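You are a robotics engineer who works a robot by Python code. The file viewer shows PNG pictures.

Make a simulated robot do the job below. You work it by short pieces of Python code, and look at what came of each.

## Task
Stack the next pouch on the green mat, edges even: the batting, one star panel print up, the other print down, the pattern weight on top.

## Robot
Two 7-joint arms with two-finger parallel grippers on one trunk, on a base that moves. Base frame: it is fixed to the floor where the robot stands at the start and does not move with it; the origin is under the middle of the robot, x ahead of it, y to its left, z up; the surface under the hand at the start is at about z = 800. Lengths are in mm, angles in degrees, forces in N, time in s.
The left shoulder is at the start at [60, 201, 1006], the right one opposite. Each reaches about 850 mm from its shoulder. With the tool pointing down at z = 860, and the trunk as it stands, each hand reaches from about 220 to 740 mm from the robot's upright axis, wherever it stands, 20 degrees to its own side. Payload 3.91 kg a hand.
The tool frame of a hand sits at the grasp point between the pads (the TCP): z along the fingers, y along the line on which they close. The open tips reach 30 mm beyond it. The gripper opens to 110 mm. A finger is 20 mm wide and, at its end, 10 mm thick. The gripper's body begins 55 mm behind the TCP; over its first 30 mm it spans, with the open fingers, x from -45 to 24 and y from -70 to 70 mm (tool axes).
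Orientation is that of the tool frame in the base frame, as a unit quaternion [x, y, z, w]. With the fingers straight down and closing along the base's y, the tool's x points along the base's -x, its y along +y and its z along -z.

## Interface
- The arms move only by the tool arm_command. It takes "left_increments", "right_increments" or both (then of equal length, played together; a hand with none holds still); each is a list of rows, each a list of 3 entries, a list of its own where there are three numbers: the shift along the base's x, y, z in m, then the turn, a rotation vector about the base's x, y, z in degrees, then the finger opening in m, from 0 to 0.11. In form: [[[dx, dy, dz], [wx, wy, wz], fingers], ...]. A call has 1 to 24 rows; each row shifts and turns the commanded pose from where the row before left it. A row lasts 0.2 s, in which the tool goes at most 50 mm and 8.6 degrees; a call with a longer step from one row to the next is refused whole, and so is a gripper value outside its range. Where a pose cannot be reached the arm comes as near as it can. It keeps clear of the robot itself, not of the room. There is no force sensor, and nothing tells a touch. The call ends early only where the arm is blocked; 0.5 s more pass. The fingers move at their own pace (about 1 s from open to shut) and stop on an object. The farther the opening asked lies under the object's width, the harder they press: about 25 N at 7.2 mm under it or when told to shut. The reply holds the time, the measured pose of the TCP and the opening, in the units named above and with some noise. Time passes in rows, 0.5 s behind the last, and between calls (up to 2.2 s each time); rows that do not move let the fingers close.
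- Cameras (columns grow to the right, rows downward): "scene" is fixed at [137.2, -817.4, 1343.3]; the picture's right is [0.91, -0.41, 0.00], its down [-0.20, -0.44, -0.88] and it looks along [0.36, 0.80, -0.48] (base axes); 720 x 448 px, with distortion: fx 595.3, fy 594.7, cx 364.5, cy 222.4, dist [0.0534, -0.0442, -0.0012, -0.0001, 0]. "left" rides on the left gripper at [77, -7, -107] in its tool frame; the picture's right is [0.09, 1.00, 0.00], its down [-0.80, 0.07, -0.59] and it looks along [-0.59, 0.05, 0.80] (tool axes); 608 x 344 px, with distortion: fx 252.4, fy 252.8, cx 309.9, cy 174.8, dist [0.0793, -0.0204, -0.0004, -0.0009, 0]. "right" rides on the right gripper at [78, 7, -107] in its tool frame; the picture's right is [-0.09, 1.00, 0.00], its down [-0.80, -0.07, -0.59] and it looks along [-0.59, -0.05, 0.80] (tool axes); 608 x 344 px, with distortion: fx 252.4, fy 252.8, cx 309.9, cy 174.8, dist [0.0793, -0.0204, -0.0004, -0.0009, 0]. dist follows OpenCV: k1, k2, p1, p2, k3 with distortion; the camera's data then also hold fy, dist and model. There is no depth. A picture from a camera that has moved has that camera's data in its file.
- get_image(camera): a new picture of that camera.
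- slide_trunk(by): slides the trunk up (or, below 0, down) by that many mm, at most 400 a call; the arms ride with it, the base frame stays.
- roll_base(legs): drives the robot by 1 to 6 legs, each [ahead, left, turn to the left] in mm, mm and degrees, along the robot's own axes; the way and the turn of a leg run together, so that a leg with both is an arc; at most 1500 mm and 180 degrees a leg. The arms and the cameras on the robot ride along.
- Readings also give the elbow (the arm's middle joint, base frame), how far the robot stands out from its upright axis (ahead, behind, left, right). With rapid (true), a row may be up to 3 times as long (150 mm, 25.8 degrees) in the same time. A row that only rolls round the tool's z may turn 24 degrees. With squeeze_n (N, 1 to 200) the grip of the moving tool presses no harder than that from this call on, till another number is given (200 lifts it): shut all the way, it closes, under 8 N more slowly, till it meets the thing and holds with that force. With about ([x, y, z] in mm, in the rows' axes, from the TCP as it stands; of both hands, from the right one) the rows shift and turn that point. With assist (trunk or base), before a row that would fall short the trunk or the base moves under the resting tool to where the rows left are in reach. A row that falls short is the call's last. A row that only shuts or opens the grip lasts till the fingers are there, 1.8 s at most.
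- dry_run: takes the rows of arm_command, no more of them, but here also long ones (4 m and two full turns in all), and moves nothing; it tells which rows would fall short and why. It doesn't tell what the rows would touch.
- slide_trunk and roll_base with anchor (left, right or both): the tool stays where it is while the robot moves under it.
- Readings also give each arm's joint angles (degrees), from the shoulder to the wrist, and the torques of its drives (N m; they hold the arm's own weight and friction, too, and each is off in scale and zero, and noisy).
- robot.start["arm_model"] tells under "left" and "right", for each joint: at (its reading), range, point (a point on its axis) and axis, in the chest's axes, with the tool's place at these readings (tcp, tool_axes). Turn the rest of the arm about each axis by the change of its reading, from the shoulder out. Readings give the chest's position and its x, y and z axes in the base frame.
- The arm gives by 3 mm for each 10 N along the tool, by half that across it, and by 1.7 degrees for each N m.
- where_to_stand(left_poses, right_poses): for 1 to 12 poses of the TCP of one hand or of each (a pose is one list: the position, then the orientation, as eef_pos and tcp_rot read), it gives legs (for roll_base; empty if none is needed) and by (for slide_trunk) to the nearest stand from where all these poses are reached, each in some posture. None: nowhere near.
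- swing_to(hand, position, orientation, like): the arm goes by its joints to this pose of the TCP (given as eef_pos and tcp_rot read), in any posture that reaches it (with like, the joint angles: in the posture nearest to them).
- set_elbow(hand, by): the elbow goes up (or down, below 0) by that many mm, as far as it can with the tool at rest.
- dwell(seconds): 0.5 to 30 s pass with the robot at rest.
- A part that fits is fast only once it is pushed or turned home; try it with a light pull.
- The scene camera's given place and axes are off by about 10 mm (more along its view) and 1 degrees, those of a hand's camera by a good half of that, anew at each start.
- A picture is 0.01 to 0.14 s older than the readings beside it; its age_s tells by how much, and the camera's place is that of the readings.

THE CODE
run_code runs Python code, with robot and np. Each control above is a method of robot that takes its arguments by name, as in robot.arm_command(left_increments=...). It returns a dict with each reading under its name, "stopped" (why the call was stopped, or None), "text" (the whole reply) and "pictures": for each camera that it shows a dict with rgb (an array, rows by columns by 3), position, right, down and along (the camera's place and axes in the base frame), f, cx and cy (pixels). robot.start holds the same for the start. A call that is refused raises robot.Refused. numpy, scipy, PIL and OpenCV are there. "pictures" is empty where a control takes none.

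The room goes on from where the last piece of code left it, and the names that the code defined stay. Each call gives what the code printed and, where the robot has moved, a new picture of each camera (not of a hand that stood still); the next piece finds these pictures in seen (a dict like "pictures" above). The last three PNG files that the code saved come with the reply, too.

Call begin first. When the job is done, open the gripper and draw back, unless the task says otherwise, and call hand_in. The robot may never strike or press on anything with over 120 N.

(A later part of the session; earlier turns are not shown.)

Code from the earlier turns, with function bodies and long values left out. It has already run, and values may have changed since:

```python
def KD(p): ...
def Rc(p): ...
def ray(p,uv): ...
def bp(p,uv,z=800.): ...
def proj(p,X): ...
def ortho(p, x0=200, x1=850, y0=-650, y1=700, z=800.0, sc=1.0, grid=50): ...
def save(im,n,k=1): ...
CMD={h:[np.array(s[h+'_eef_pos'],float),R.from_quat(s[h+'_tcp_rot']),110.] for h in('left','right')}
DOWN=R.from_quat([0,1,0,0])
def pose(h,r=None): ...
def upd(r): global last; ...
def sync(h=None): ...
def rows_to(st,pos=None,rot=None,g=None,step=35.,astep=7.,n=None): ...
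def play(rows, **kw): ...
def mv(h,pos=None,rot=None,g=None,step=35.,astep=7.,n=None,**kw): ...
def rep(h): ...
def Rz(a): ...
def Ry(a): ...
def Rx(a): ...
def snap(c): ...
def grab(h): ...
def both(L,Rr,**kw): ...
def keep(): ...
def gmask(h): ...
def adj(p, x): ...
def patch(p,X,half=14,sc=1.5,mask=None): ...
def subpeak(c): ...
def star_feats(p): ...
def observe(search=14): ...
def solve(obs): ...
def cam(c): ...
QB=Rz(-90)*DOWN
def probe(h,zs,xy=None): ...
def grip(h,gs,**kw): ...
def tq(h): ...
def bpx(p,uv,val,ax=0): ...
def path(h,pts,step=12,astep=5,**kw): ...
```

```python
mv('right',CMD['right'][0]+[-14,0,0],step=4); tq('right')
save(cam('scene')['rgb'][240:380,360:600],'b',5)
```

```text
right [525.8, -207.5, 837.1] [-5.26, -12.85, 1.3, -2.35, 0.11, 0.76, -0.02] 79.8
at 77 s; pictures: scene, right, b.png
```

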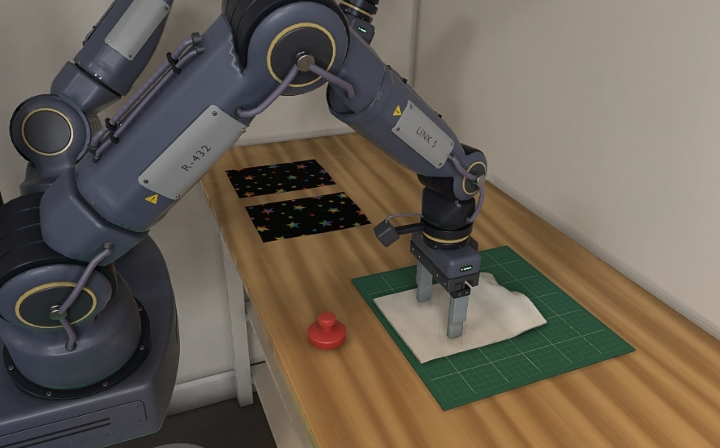

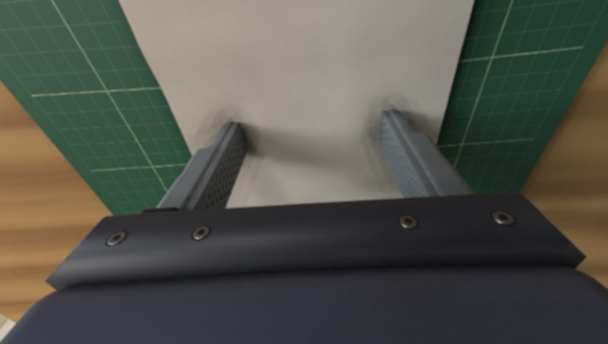

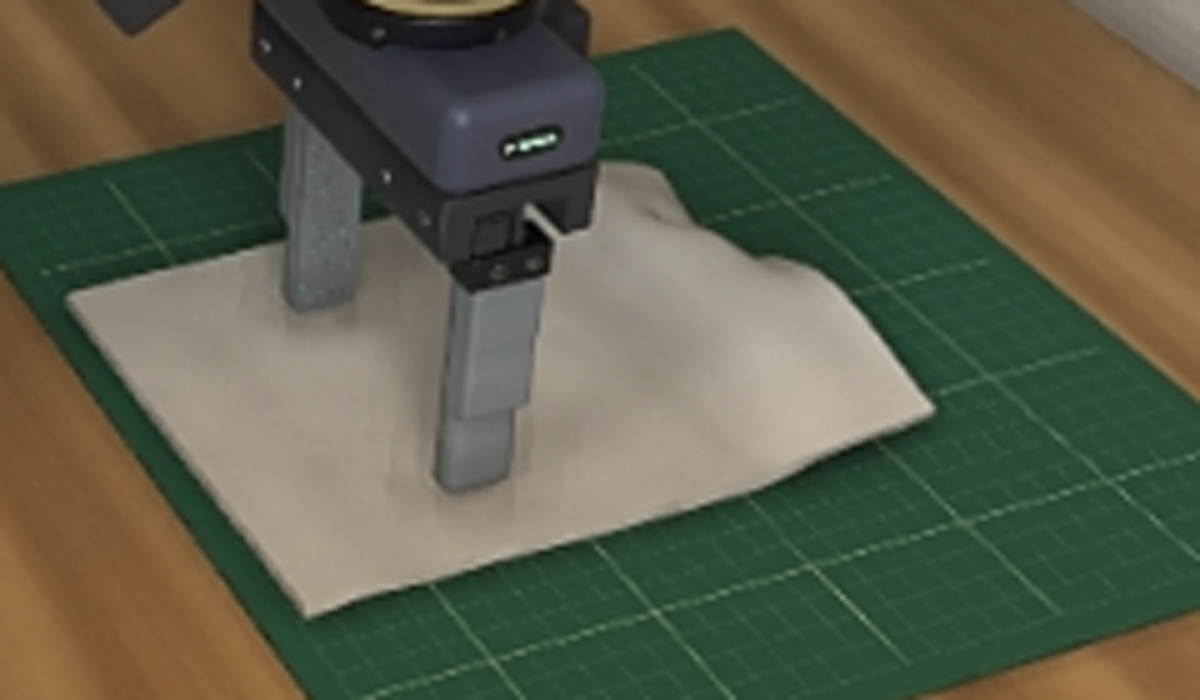

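```python
mv('right',CMD['right'][0]+[0,0,50],step=15)
mv('right',[600,-208,885],Rz(-150)*DOWN,110,step=20); rep('right')
save(cam('right')['rgb'][0:220,60:540],'a',3)
```

```text
right pos [ 597.8 -208.4  885.3] err [-2.2 -0.4  0.3] rerr [-0.2  0.4 -0.1] g 109.7 J [-18.9, 53.3, -31.9, 66.5, 5.5, 64.6, 146.4]
at 83 s; pictures: scene, right, a.png
```

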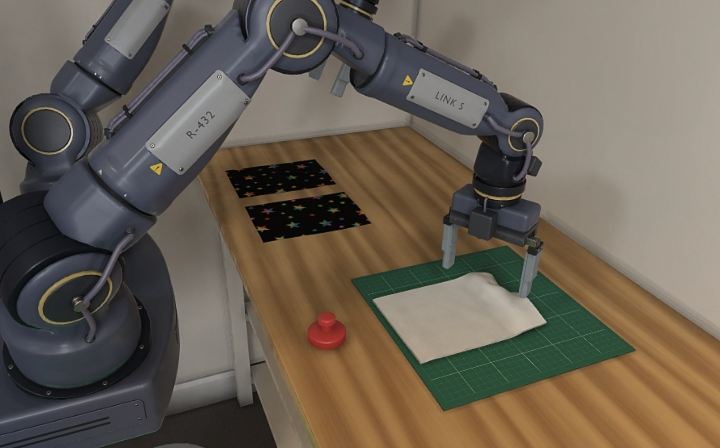

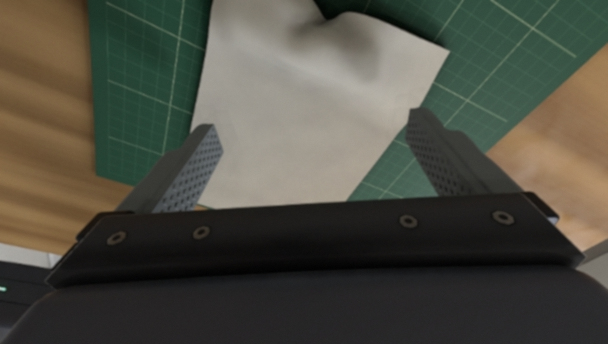

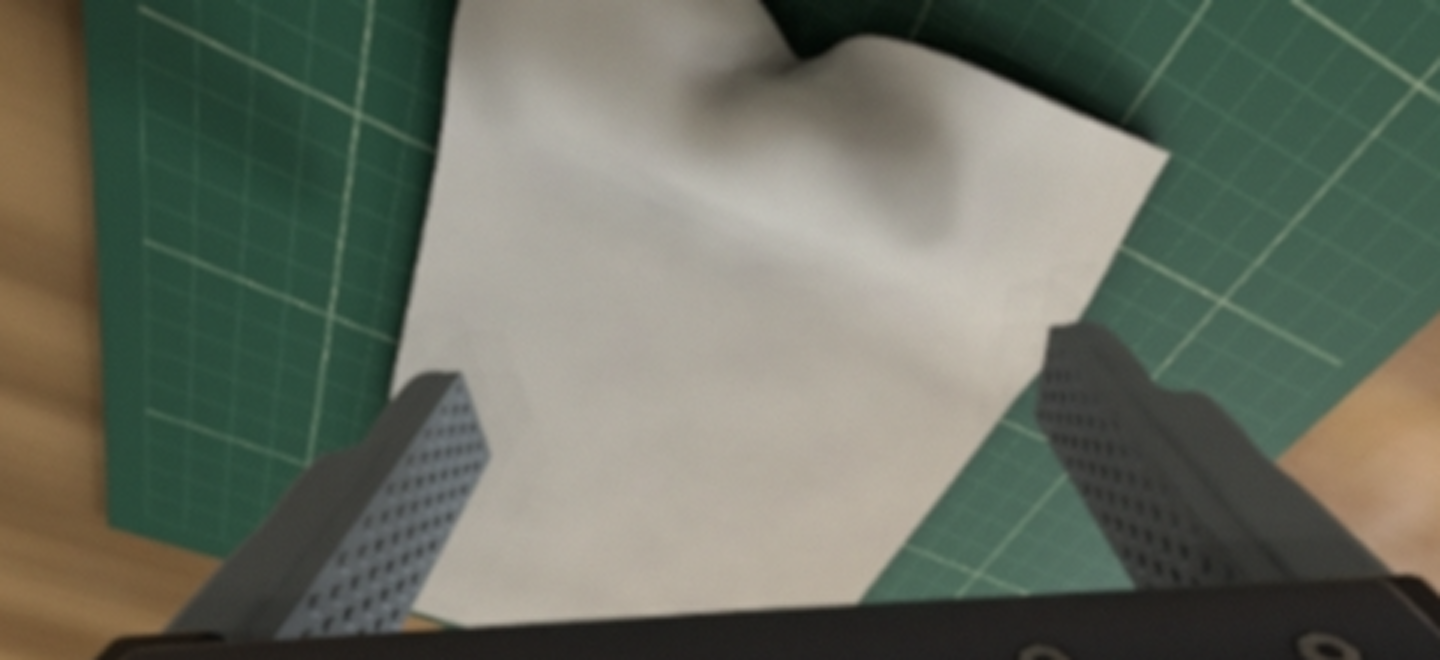

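```python
pa=cam('right')
mv('right',[670,-190,885],Rz(-165)*DOWN,110,step=20); rep('right')
pb=cam('right')
save(pb['rgb'][0:220,60:540],'a',3)
save(np.hstack([ortho(p,560,740,-320,-100,z=804,sc=3) for p in(pa,pb)]),'b')
```

```text
right pos [ 668.  -189.1  885.5] err [-2.   0.9  0.5] rerr [ 0.2  0.5 -0.1] g 109.7 J [-14.0, 66.9, -33.0, 39.0, 10.4, 78.2, 162.6]
at 85 s; pictures: scene, right, a.png, b.png
```

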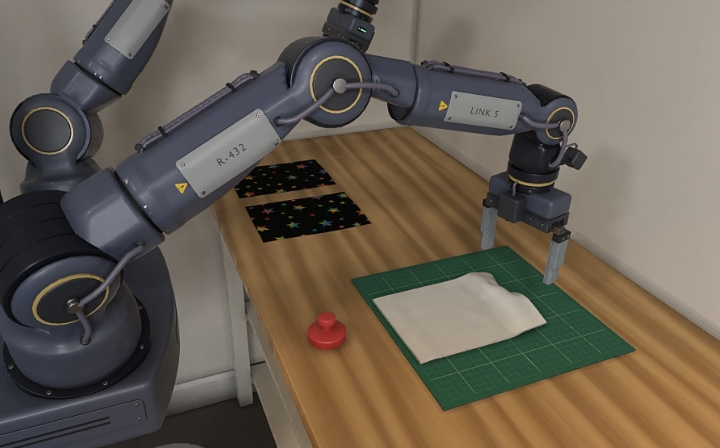

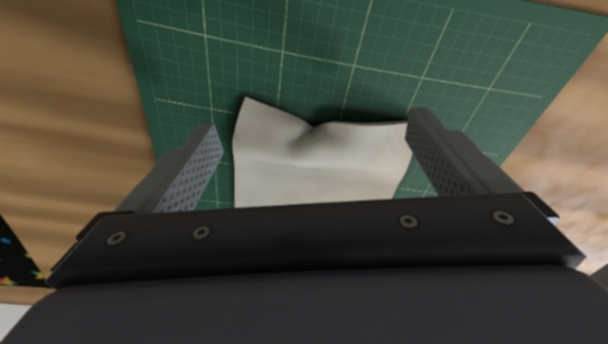

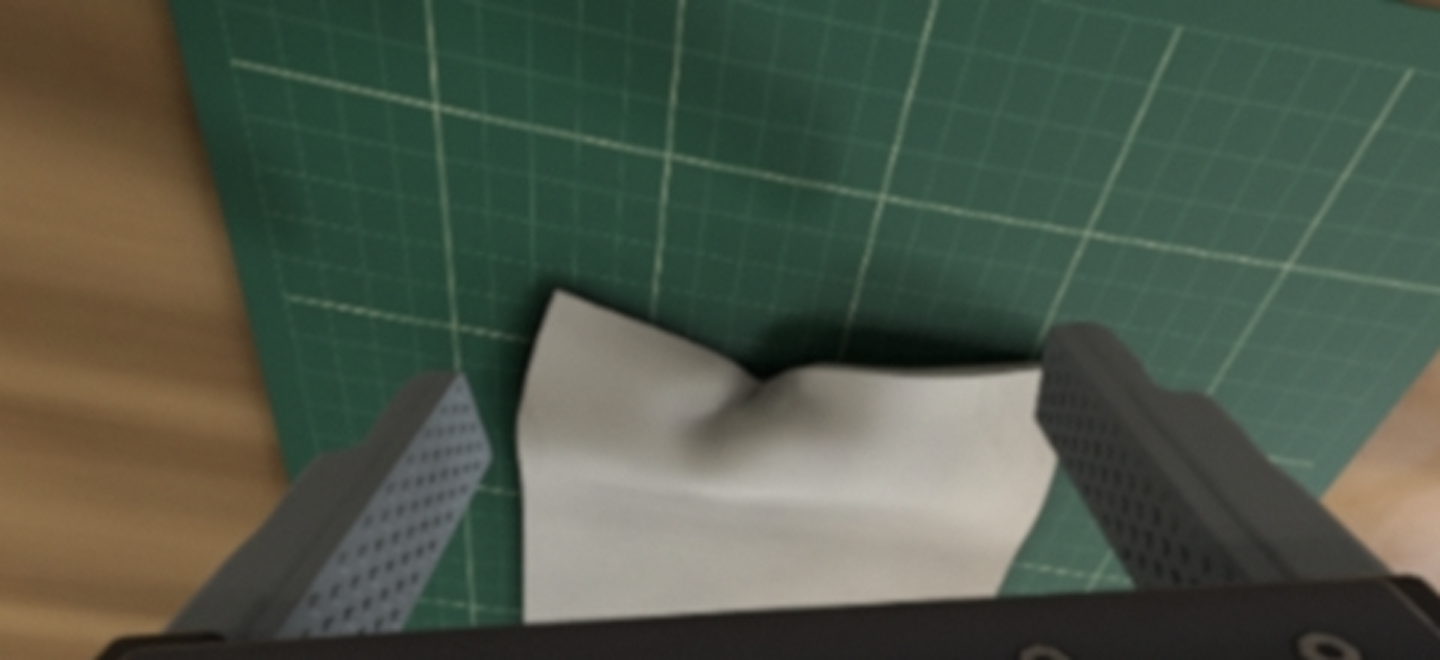

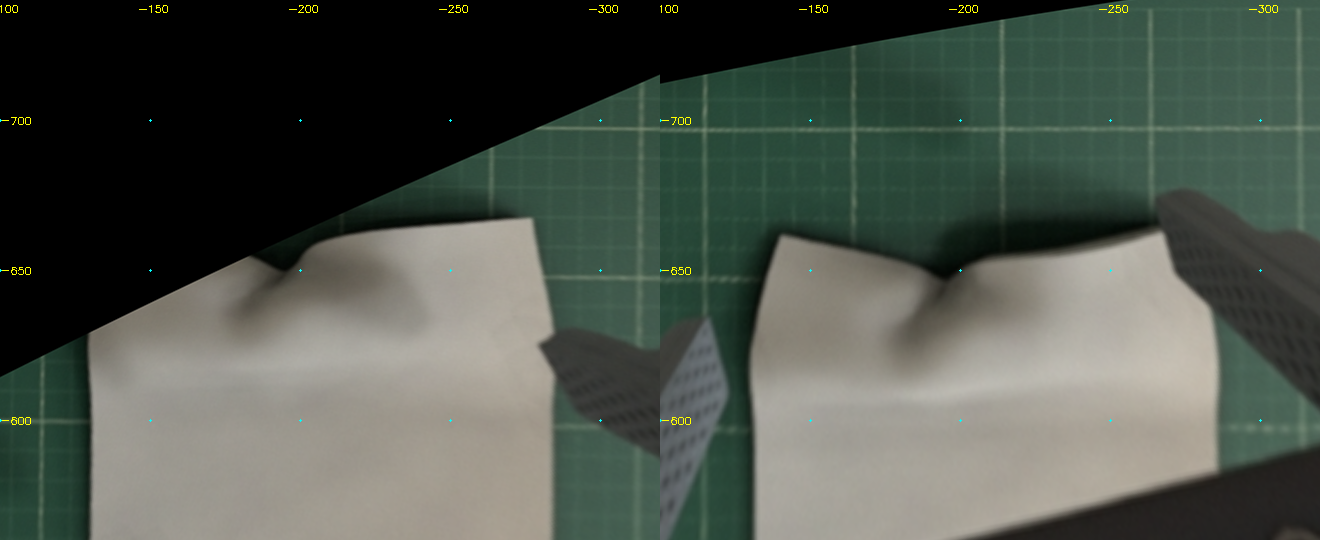

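```python
mv('right',[606,-200,870],QB,40,step=20)
probe('right',[850,842,838,836.3])
grip('right',[32,24,16,8,0,0]); tq('right')
save(cam('right')['rgb'][0:220,120:480],'a',2)
mv('right',CMD['right'][0]+[0,0,15],step=4); tq('right')
save(cam('right')['rgb'][0:220,120:480],'b',2)
mv('right',CMD['right'][0]+[0,0,20],step=4); tq('right')
save(cam('scene')['rgb'][240:380,360:600],'c',5)
```

```text
850 [-1.3  1.2 -0.1] [-0.3 -0.  -0. ] [-6.66, -16.45, 0.21, -6.34, -0.02, -0.01, -0.12] 39.6
842 [-0.5  0.8  0.6] [-0.2  0.1 -0. ] [-7.05, -17.36, 0.15, -5.57, -0.04, -0.03, -0.1] 39.6
838 [-1.6 -0.2 -1.8] [-0.2 -0.  -0. ] [-6.45, -17.02, 0.21, -5.76, -0.09, 0.08, -0.13] 39.6
836.3 [-0.7  0.2  0.4] [-0.3 -0.  -0. ] [-6.96, -15.6, 0.39, -5.71, 0.17, -0.07, -0.05] 39.6
right [605.3, -199.8, 836.6] [-6.39, -15.72, 0.25, -5.31, -0.06, 0.05, -0.08] 7.1
right [606.6, -199.5, 852.0] [-6.79, -16.5, 0.11, -6.29, -0.05, 0.12, -0.09] 6.5
right [603.8, -198.0, 870.1] [-6.83, -16.8, 0.09, -6.37, -0.06, 0.11, -0.09] 6.5
at 100 s; pictures: scene, right, a.png, b.png, c.png
```

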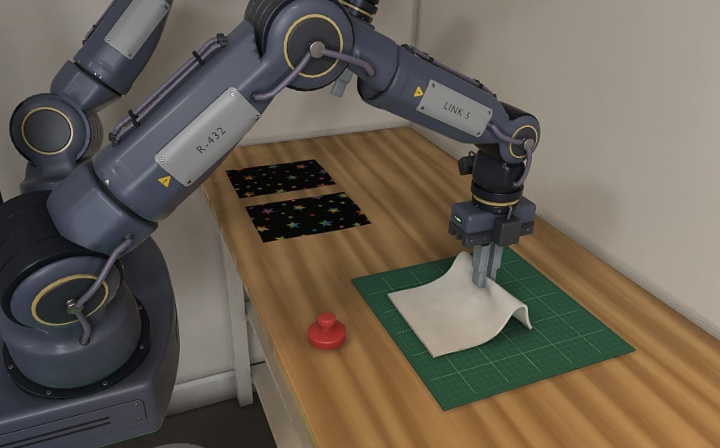

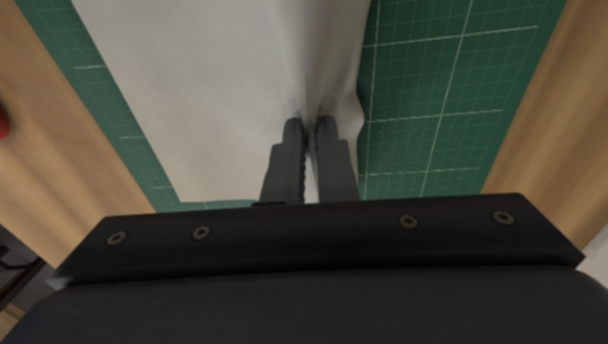

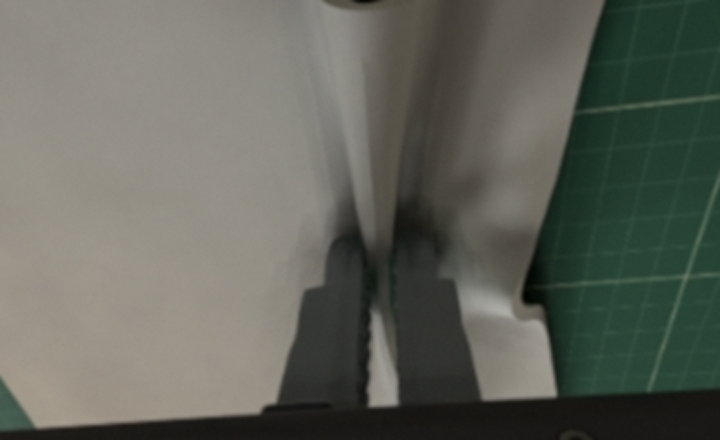

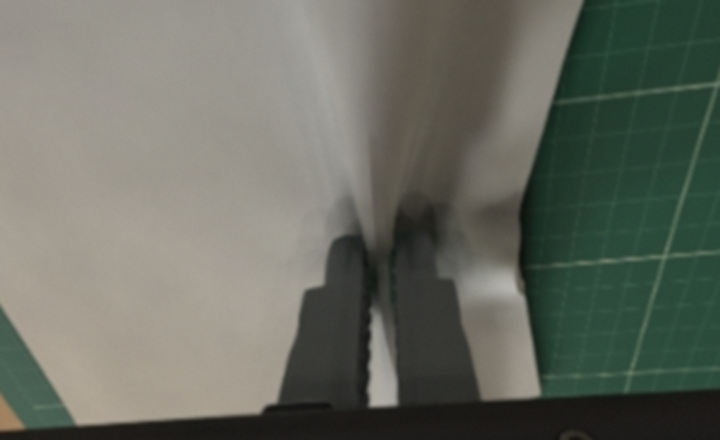

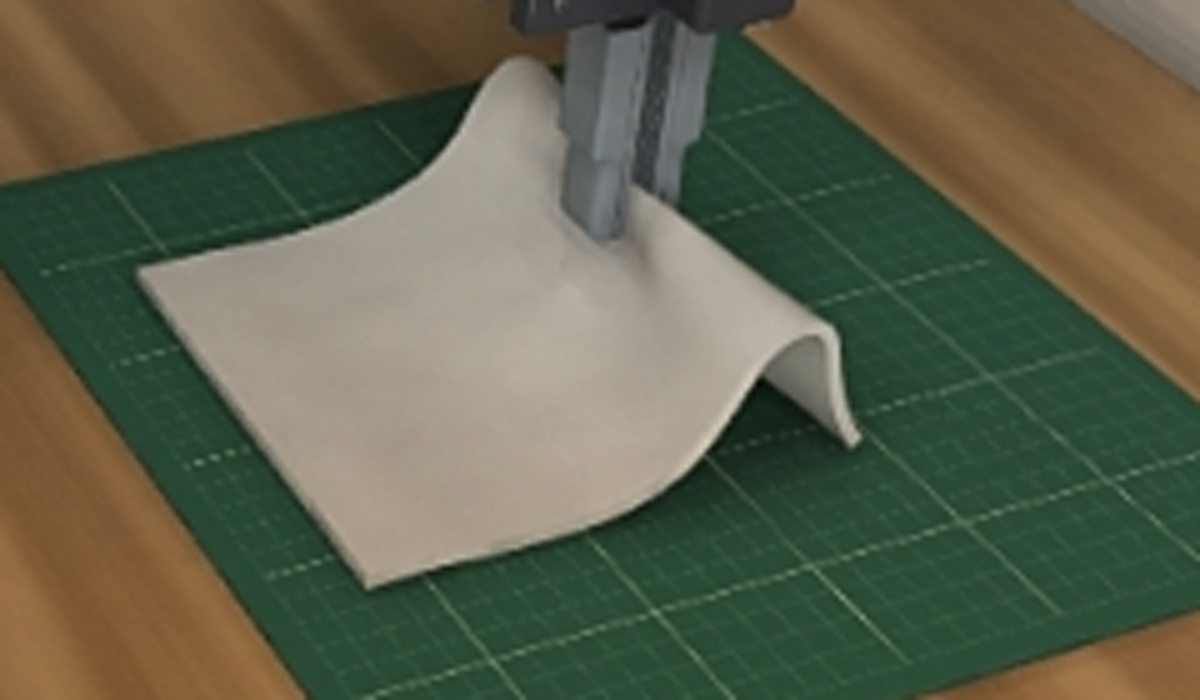

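```python
mv('right',[640,-202,895],step=6); tq('right')
save(cam('right')['rgb'][0:220,120:480],'b',3)
save(cam('scene')['rgb'][220:380,360:600],'c',5)
```

```text
right [637.4, -200.2, 895.3] [-6.85, -17.61, 0.25, -6.28, -0.03, 0.09, -0.14] 6.5
at 102 s; pictures: scene, right, b.png, c.png
```

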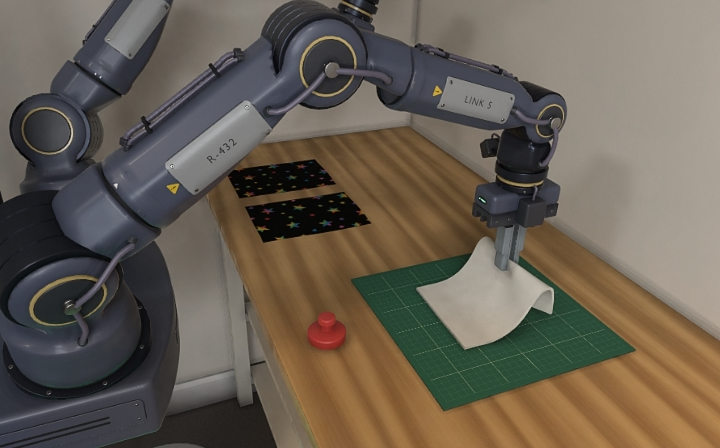

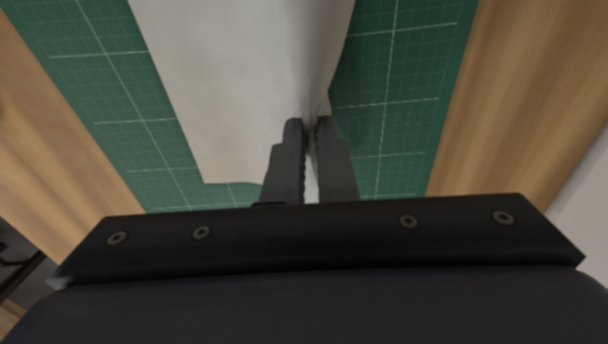

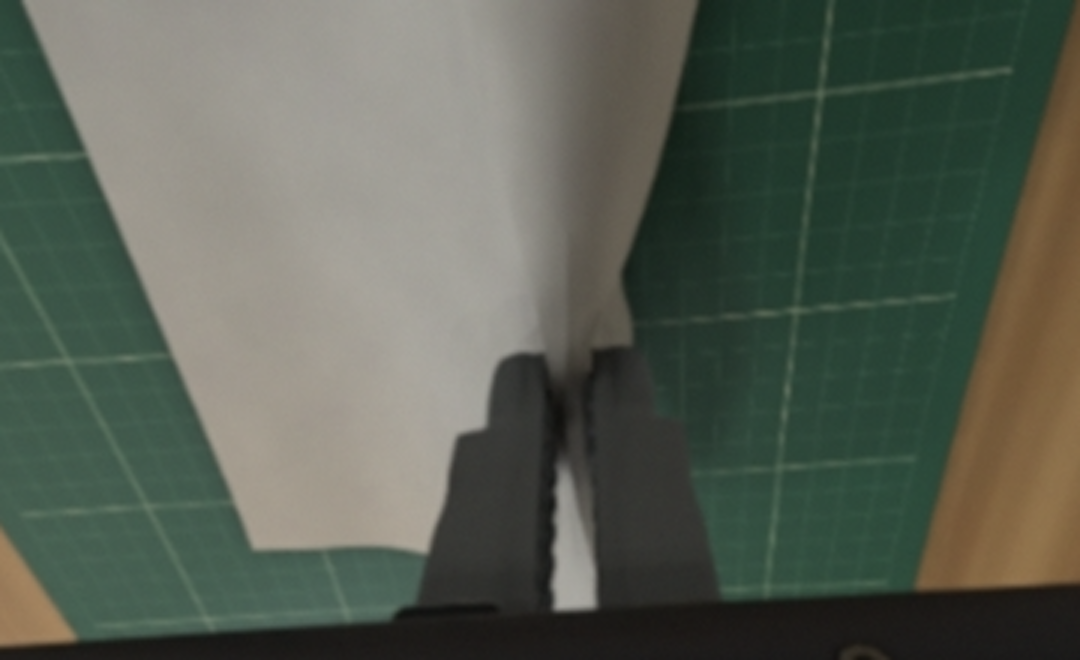

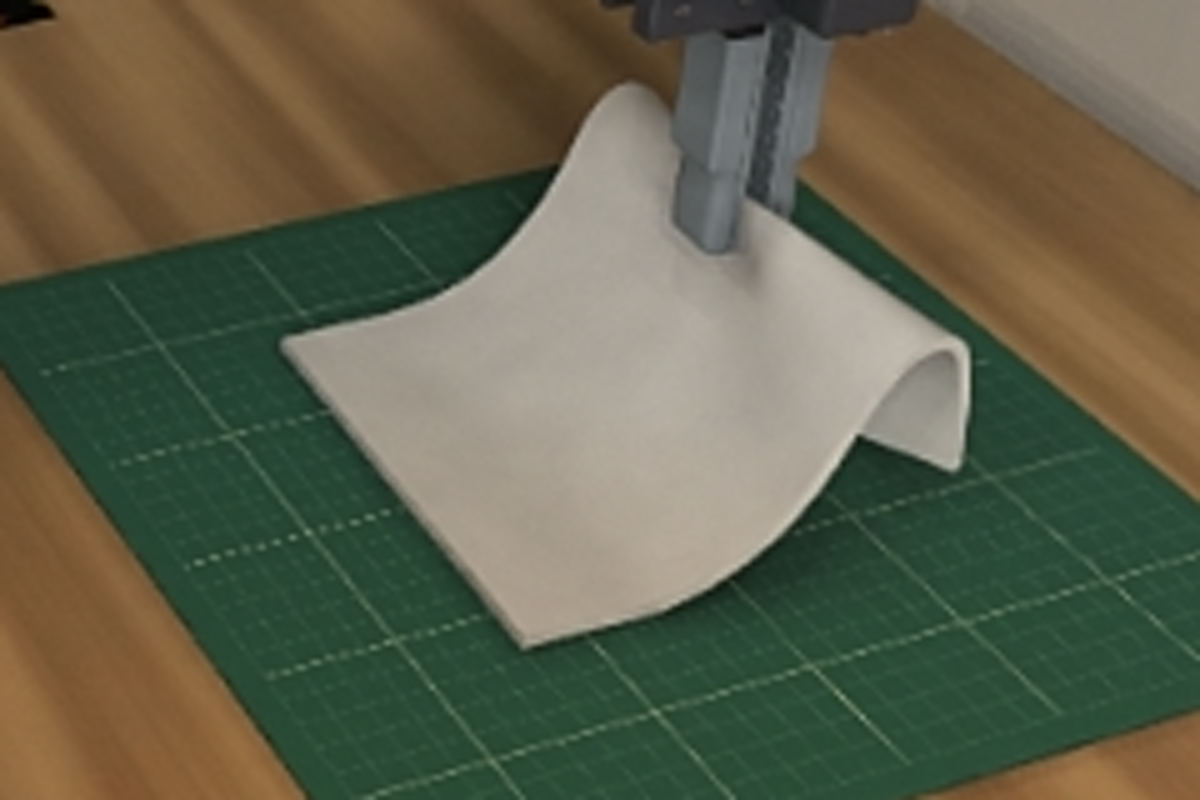

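```python
mv('right',[668,-202,885],step=6)
path('right',[[664,-202,872],[650,-202,856],[636,-202,842]],step=4); tq('right')
save(cam('right')['rgb'][0:220,120:480],'b',3)
save(cam('scene')['rgb'][220:380,360:600],'c',5)
```

```text
right [635.8, -201.8, 842.8] [-7.3, -16.04, -0.02, -4.66, 0.03, 0.36, -0.06] 7.1
at 107 s; pictures: scene, right, b.png, c.png
```

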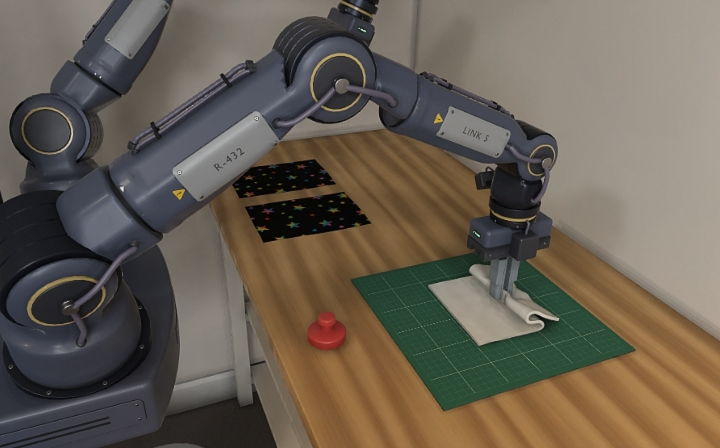

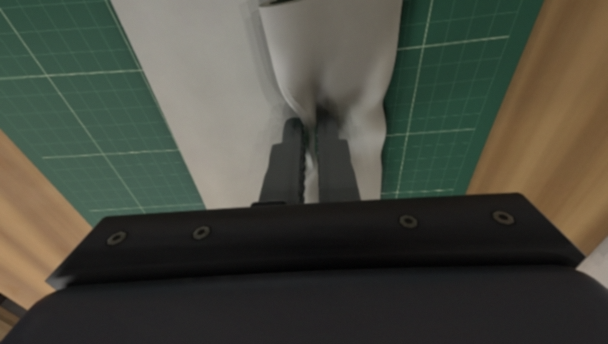

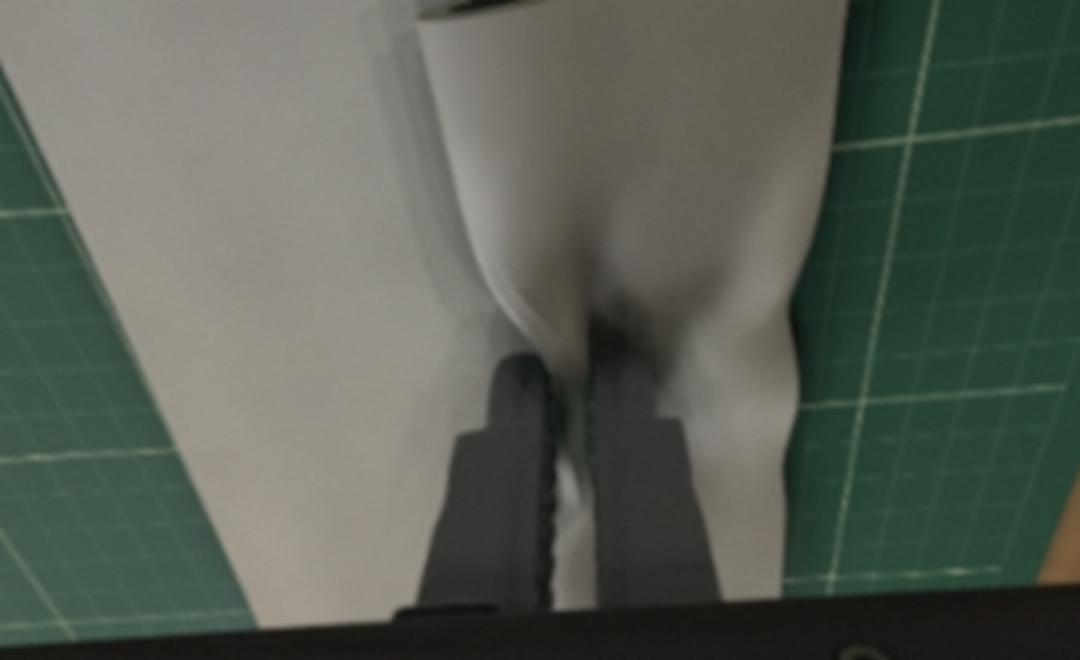

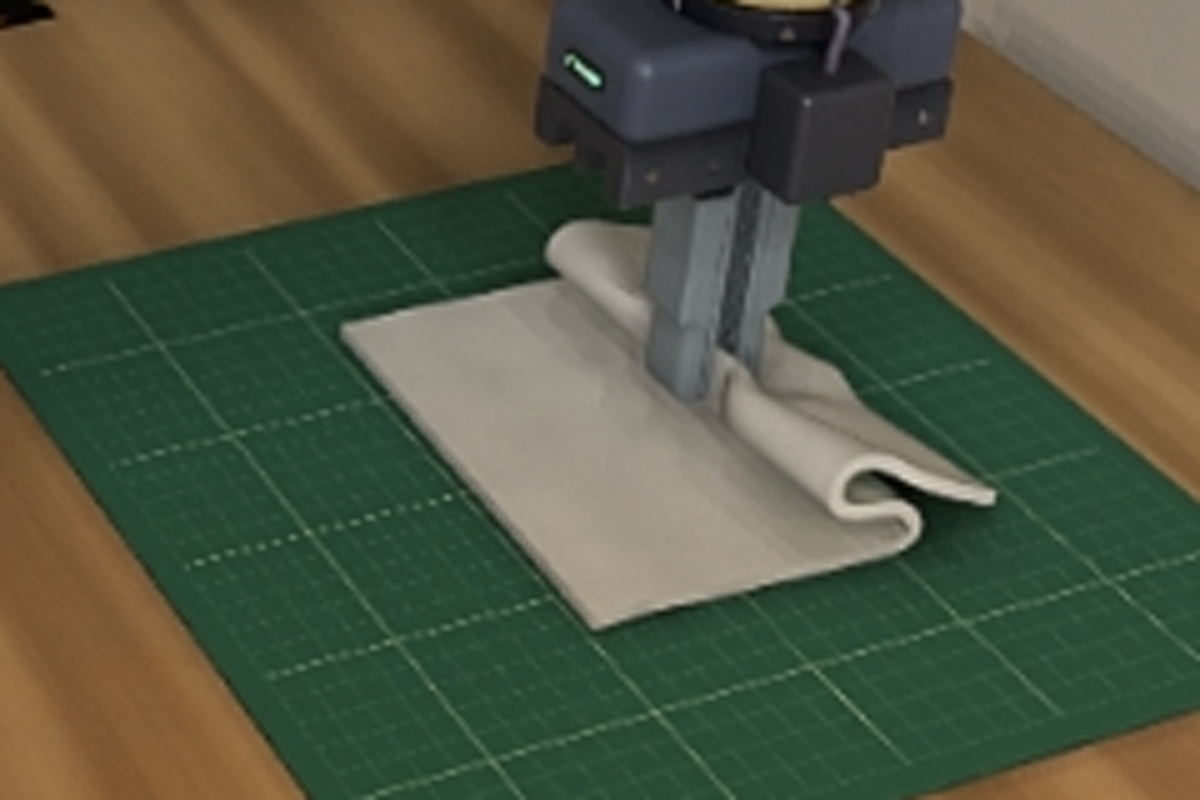

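```python
mv('right',[636,-202,846],step=4)
grip('right',[12,18,22])
mv('right',[636,-202,890],step=10)
mv('right',[580,-208,885],DOWN,80,step=20)
save(cam('scene')['rgb'][220:380,360:600],'c',5)
save(ortho(cam('right'),480,740,-340,-80,z=806.5,sc=3),'b')
```

```text
at 114 s; pictures: scene, right, c.png, b.png
```

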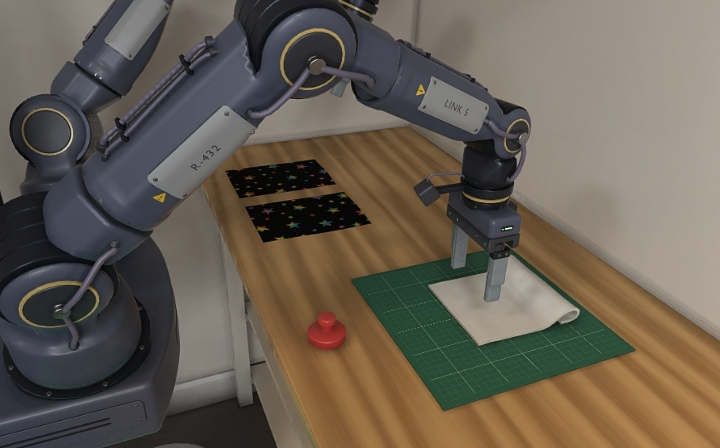

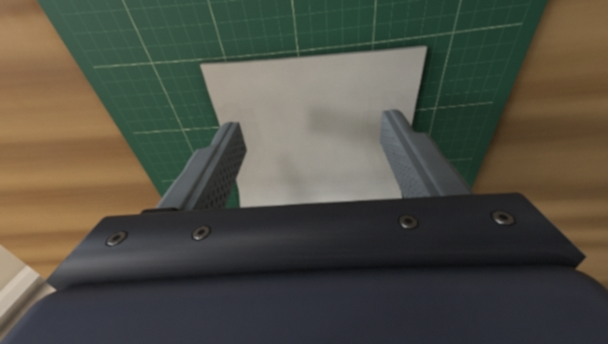

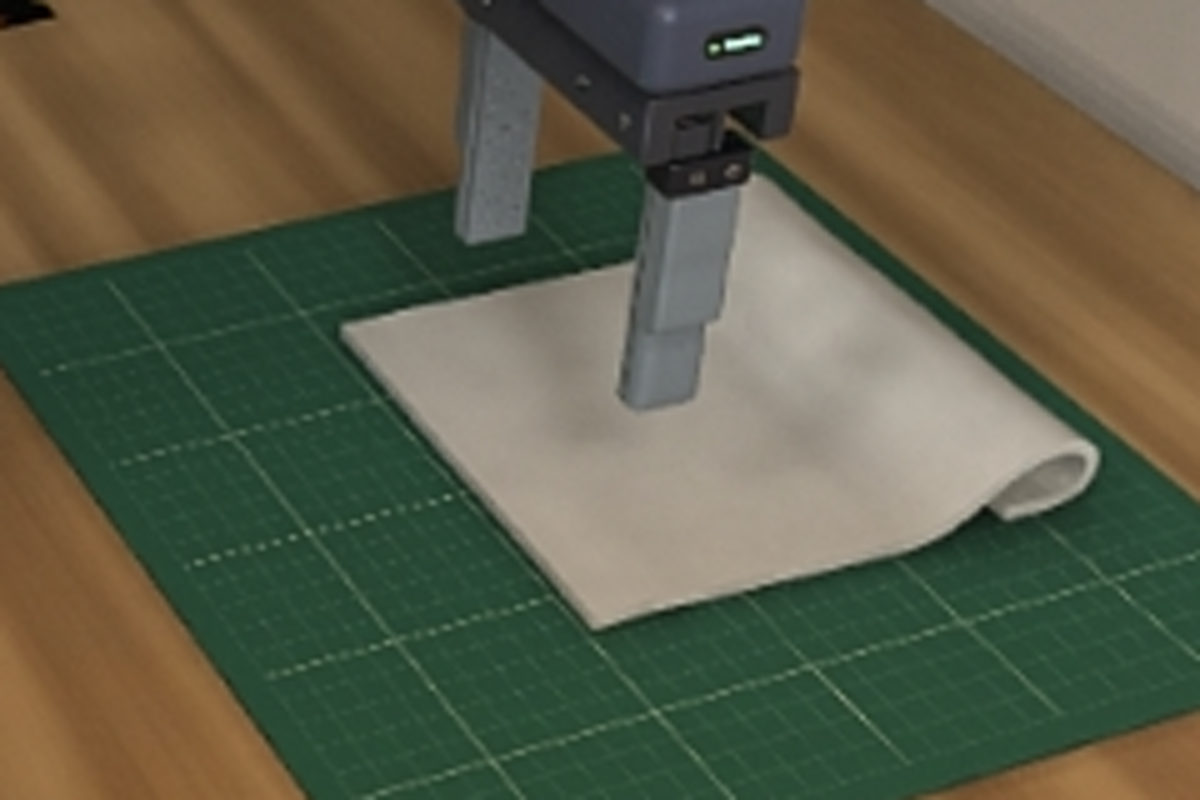

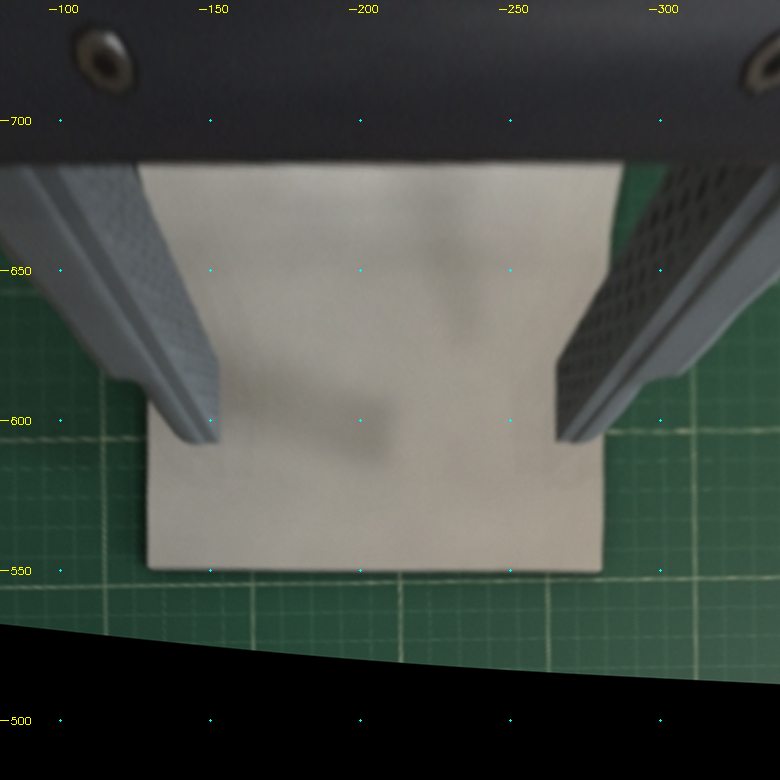

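```python
mv('right',[575,-206,850],DOWN,90,step=12)
probe('right',[840,837,835.5])
mv('right',CMD['right'][0]+[-50,0,0],step=4); tq('right')
save(cam('scene')['rgb'][220:380,360:600],'a',4)
mv('right',CMD['right'][0]+[-25,0,0],step=4); tq('right')
save(cam('scene')['rgb'][220:380,360:600],'b',4)
```

```text
840 [-1.8 -1.6 -1. ] [-0.  -0.1  0.2] [-7.14, -15.77, 1.78, -5.72, -0.05, 0.1, -0.06] 90.3
837 [-0.1 -0.7  0.4] [-0.  -0.1  0.2] [-6.4, -15.2, 1.53, -4.69, -0.03, -0.03, -0.04] 90.3
835.5 [-0.2 -0.8  1.5] [-0.  -0.2  0.2] [-5.05, -14.62, 1.17, -4.14, -0.11, 0.17, -0.13] 90.3
right [527.4, -205.7, 836.3] [-5.3, -12.72, 1.29, -2.14, 0.17, 0.85, -0.02] 90.3
right [501.7, -205.1, 836.7] [-4.14, -11.2, 0.84, -1.11, 0.17, 1.16, -0.06] 90.3
at 121 s; pictures: scene, right, a.png, b.png
```

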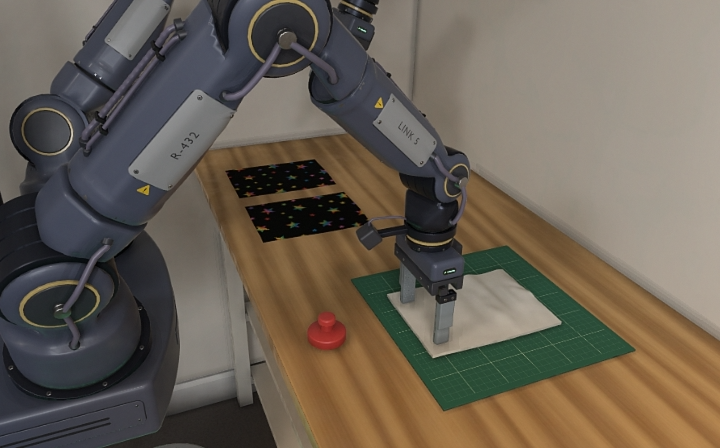

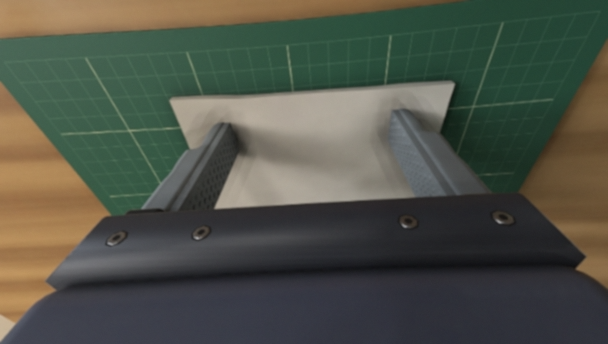

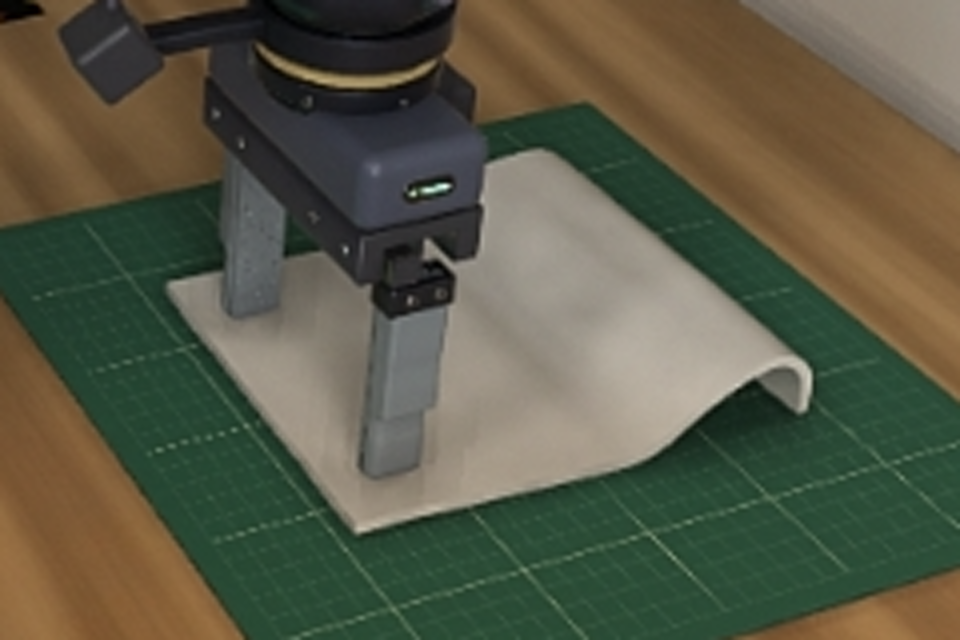

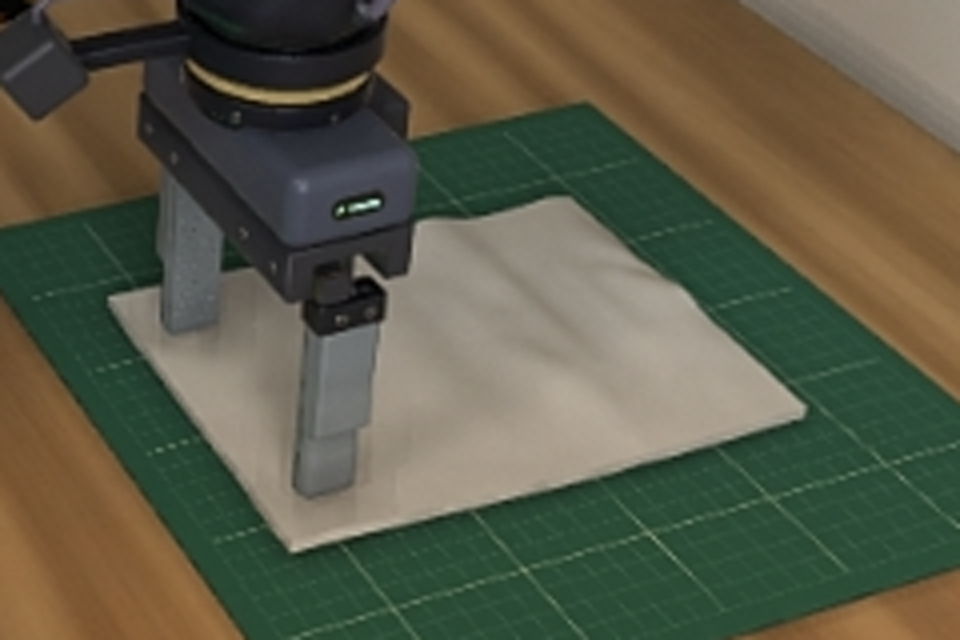

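```python
mv('right',CMD['right'][0]+[-4,0,0],step=2)
mv('right',CMD['right'][0]+[0,0,40],step=10)
mv('right',[590,-206,1010],Ry(18)*DOWN,110,step=25); rep('right')
save(ortho(cam('right'),430,760,-380,-50,z=806.5,sc=3),'a')
save(cam('scene')['rgb'][240:380,360:600],'b',5)
```

```text
right pos [ 589.5 -205.8 1011.2] err [-0.5  0.2  1.2] rerr [-0.1 -0.3 -0.1] g 109.9 J [-7.1, 56.1, -2.5, 33.5, -16.4, 109.8, 5.6]
at 125 s; pictures: scene, right, a.png, b.png
```

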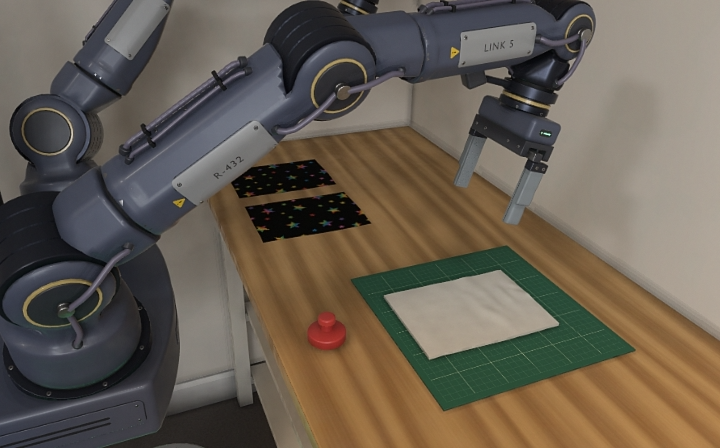

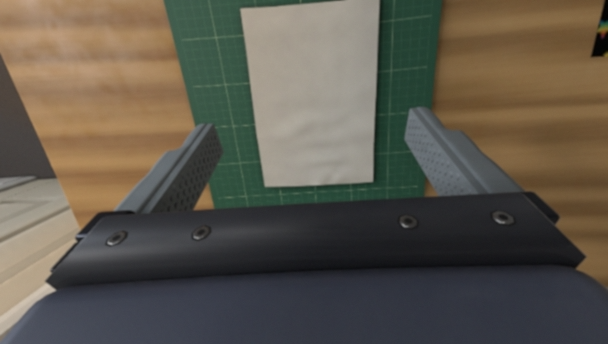

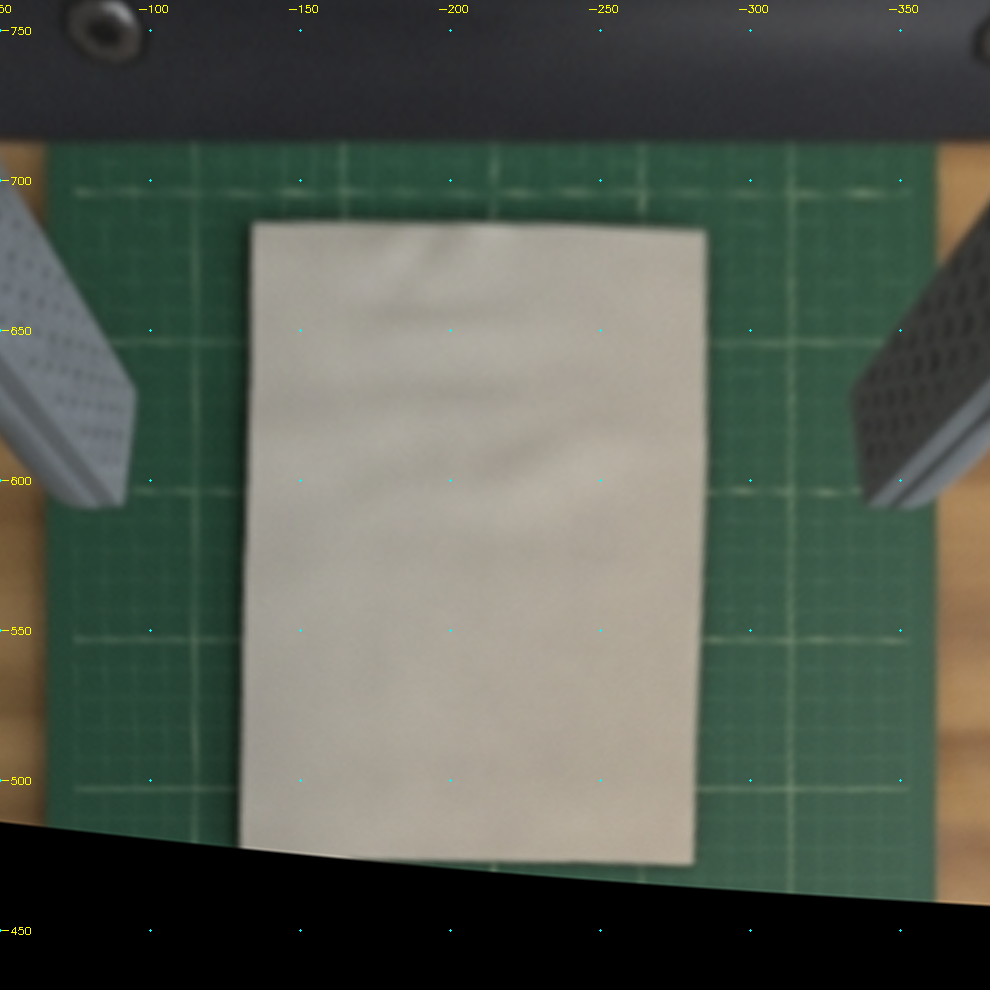

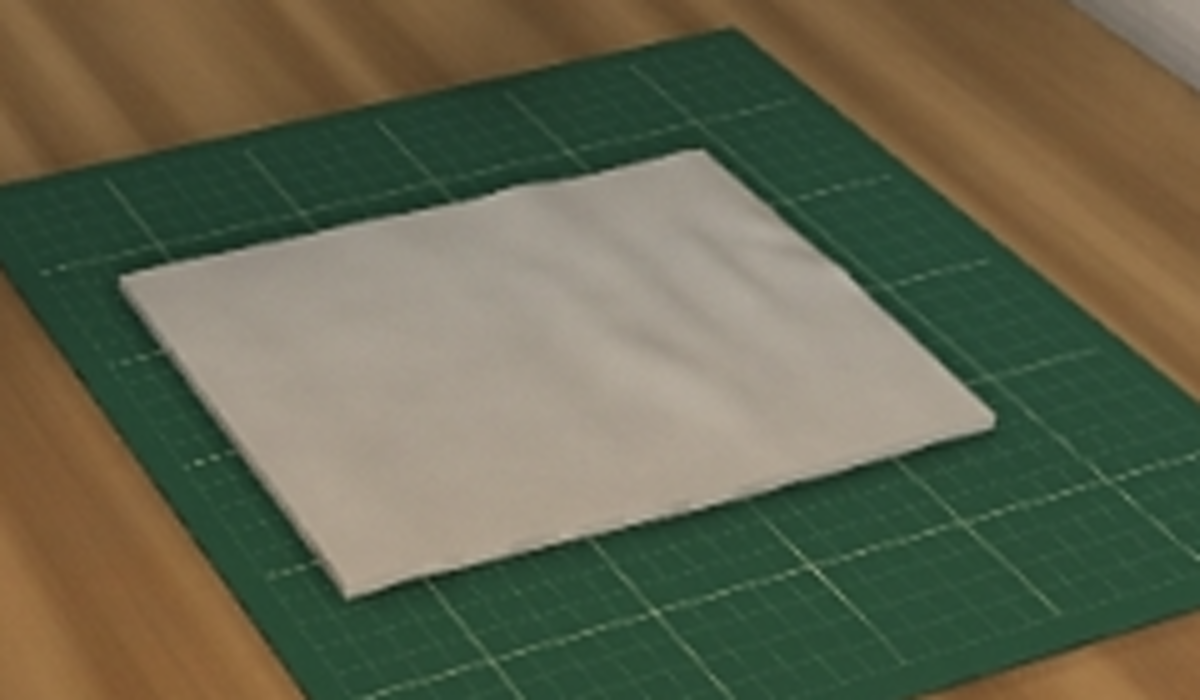

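```python
both(([383,177,880],DOWN,100),([480,-260,1030],DOWN,110))
probe('left',[850,840,835,833,832,831,830.3])
save(ortho(cam('left'),270,480,60,300,z=800.5,sc=3),'a')
```

```text
850 [-1.5 -0.   0.5] [-0.   0.3 -0.2] [-3.6, -10.52, 1.11, -3.52, -0.08, -0.06, 0.05] 100.1
840 [-2.7 -0.2  2. ] [-0.   0.3 -0.2] [-4.02, -10.43, 1.26, -2.94, -0.12, -0.04, 0.06] 100.1
835 [-2.9  1.   1.9] [-0.   0.3 -0.2] [-3.19, -10.06, 0.95, -2.83, -0.14, -0.04, 0.04] 100.1
833 [-2.8  0.7  1.8] [-0.   0.3 -0.2] [-3.49, -10.33, 1.08, -2.97, -0.12, -0.08, 0.04] 100.1
832 [-3.3  0.1  2.4] [-0.   0.3 -0.2] [-4.12, -10.27, 1.05, -2.88, -0.15, -0.07, 0.04] 100.1
831 [-2.5  1.7  2.4] [-0.   0.3 -0.2] [-3.3, -10.36, 0.96, -2.81, -0.14, -0.07, 0.0] 100.1
830.3 [-2.4  0.6  0.7] [-0.   0.3 -0.2] [-3.46, -10.09, 1.06, -2.77, -0.1, -0.06, -0.01] 100.1
at 131 s; pictures: scene, right, left, a.png
```

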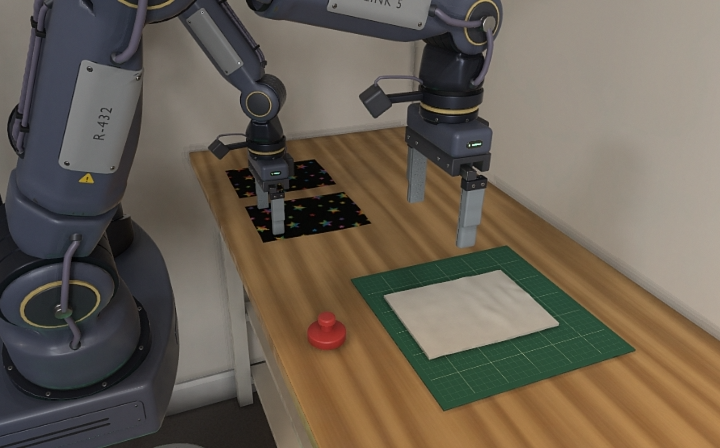

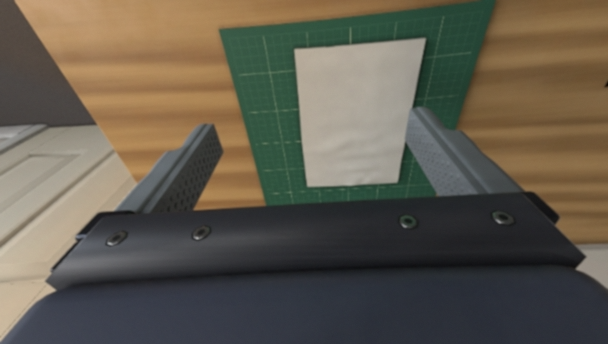

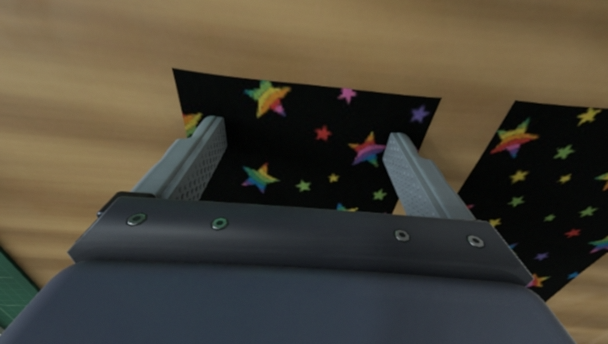

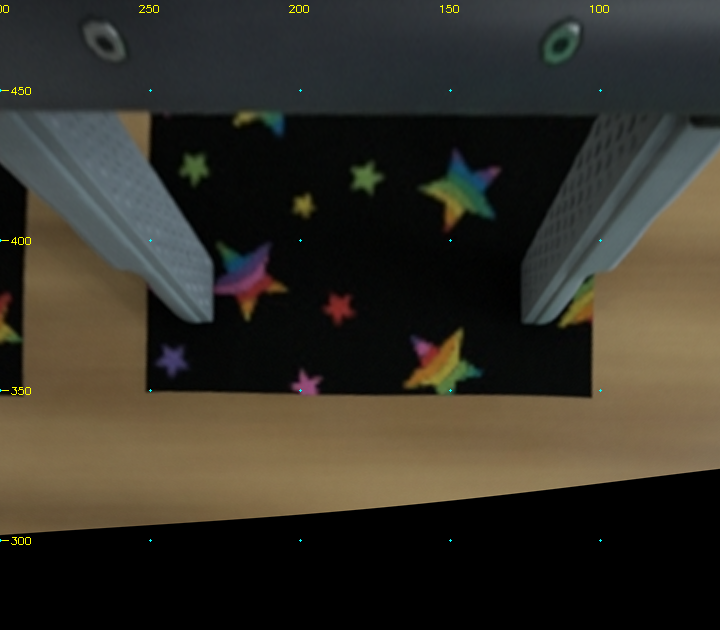

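```python
probe('left',[829.5,828.7,828.0])
```

```text
829.5 [-1.9 -0.6  1.9] [-0.   0.3 -0.2] [-4.04, -10.44, 1.28, -3.31, -0.05, -0.04, 0.04] 100.1
828.7 [-1.7 -0.6  2.4] [-0.   0.2 -0.1] [-3.65, -10.26, 0.84, -2.62, -0.12, 0.05, 0.04] 100.1
828.0 [-1.7 -0.7  3.1] [-0.   0.2 -0.1] [-3.48, -8.66, 0.46, -2.5, -0.19, 0.0, 0.03] 100.1
at 132 s; pictures: scene
```

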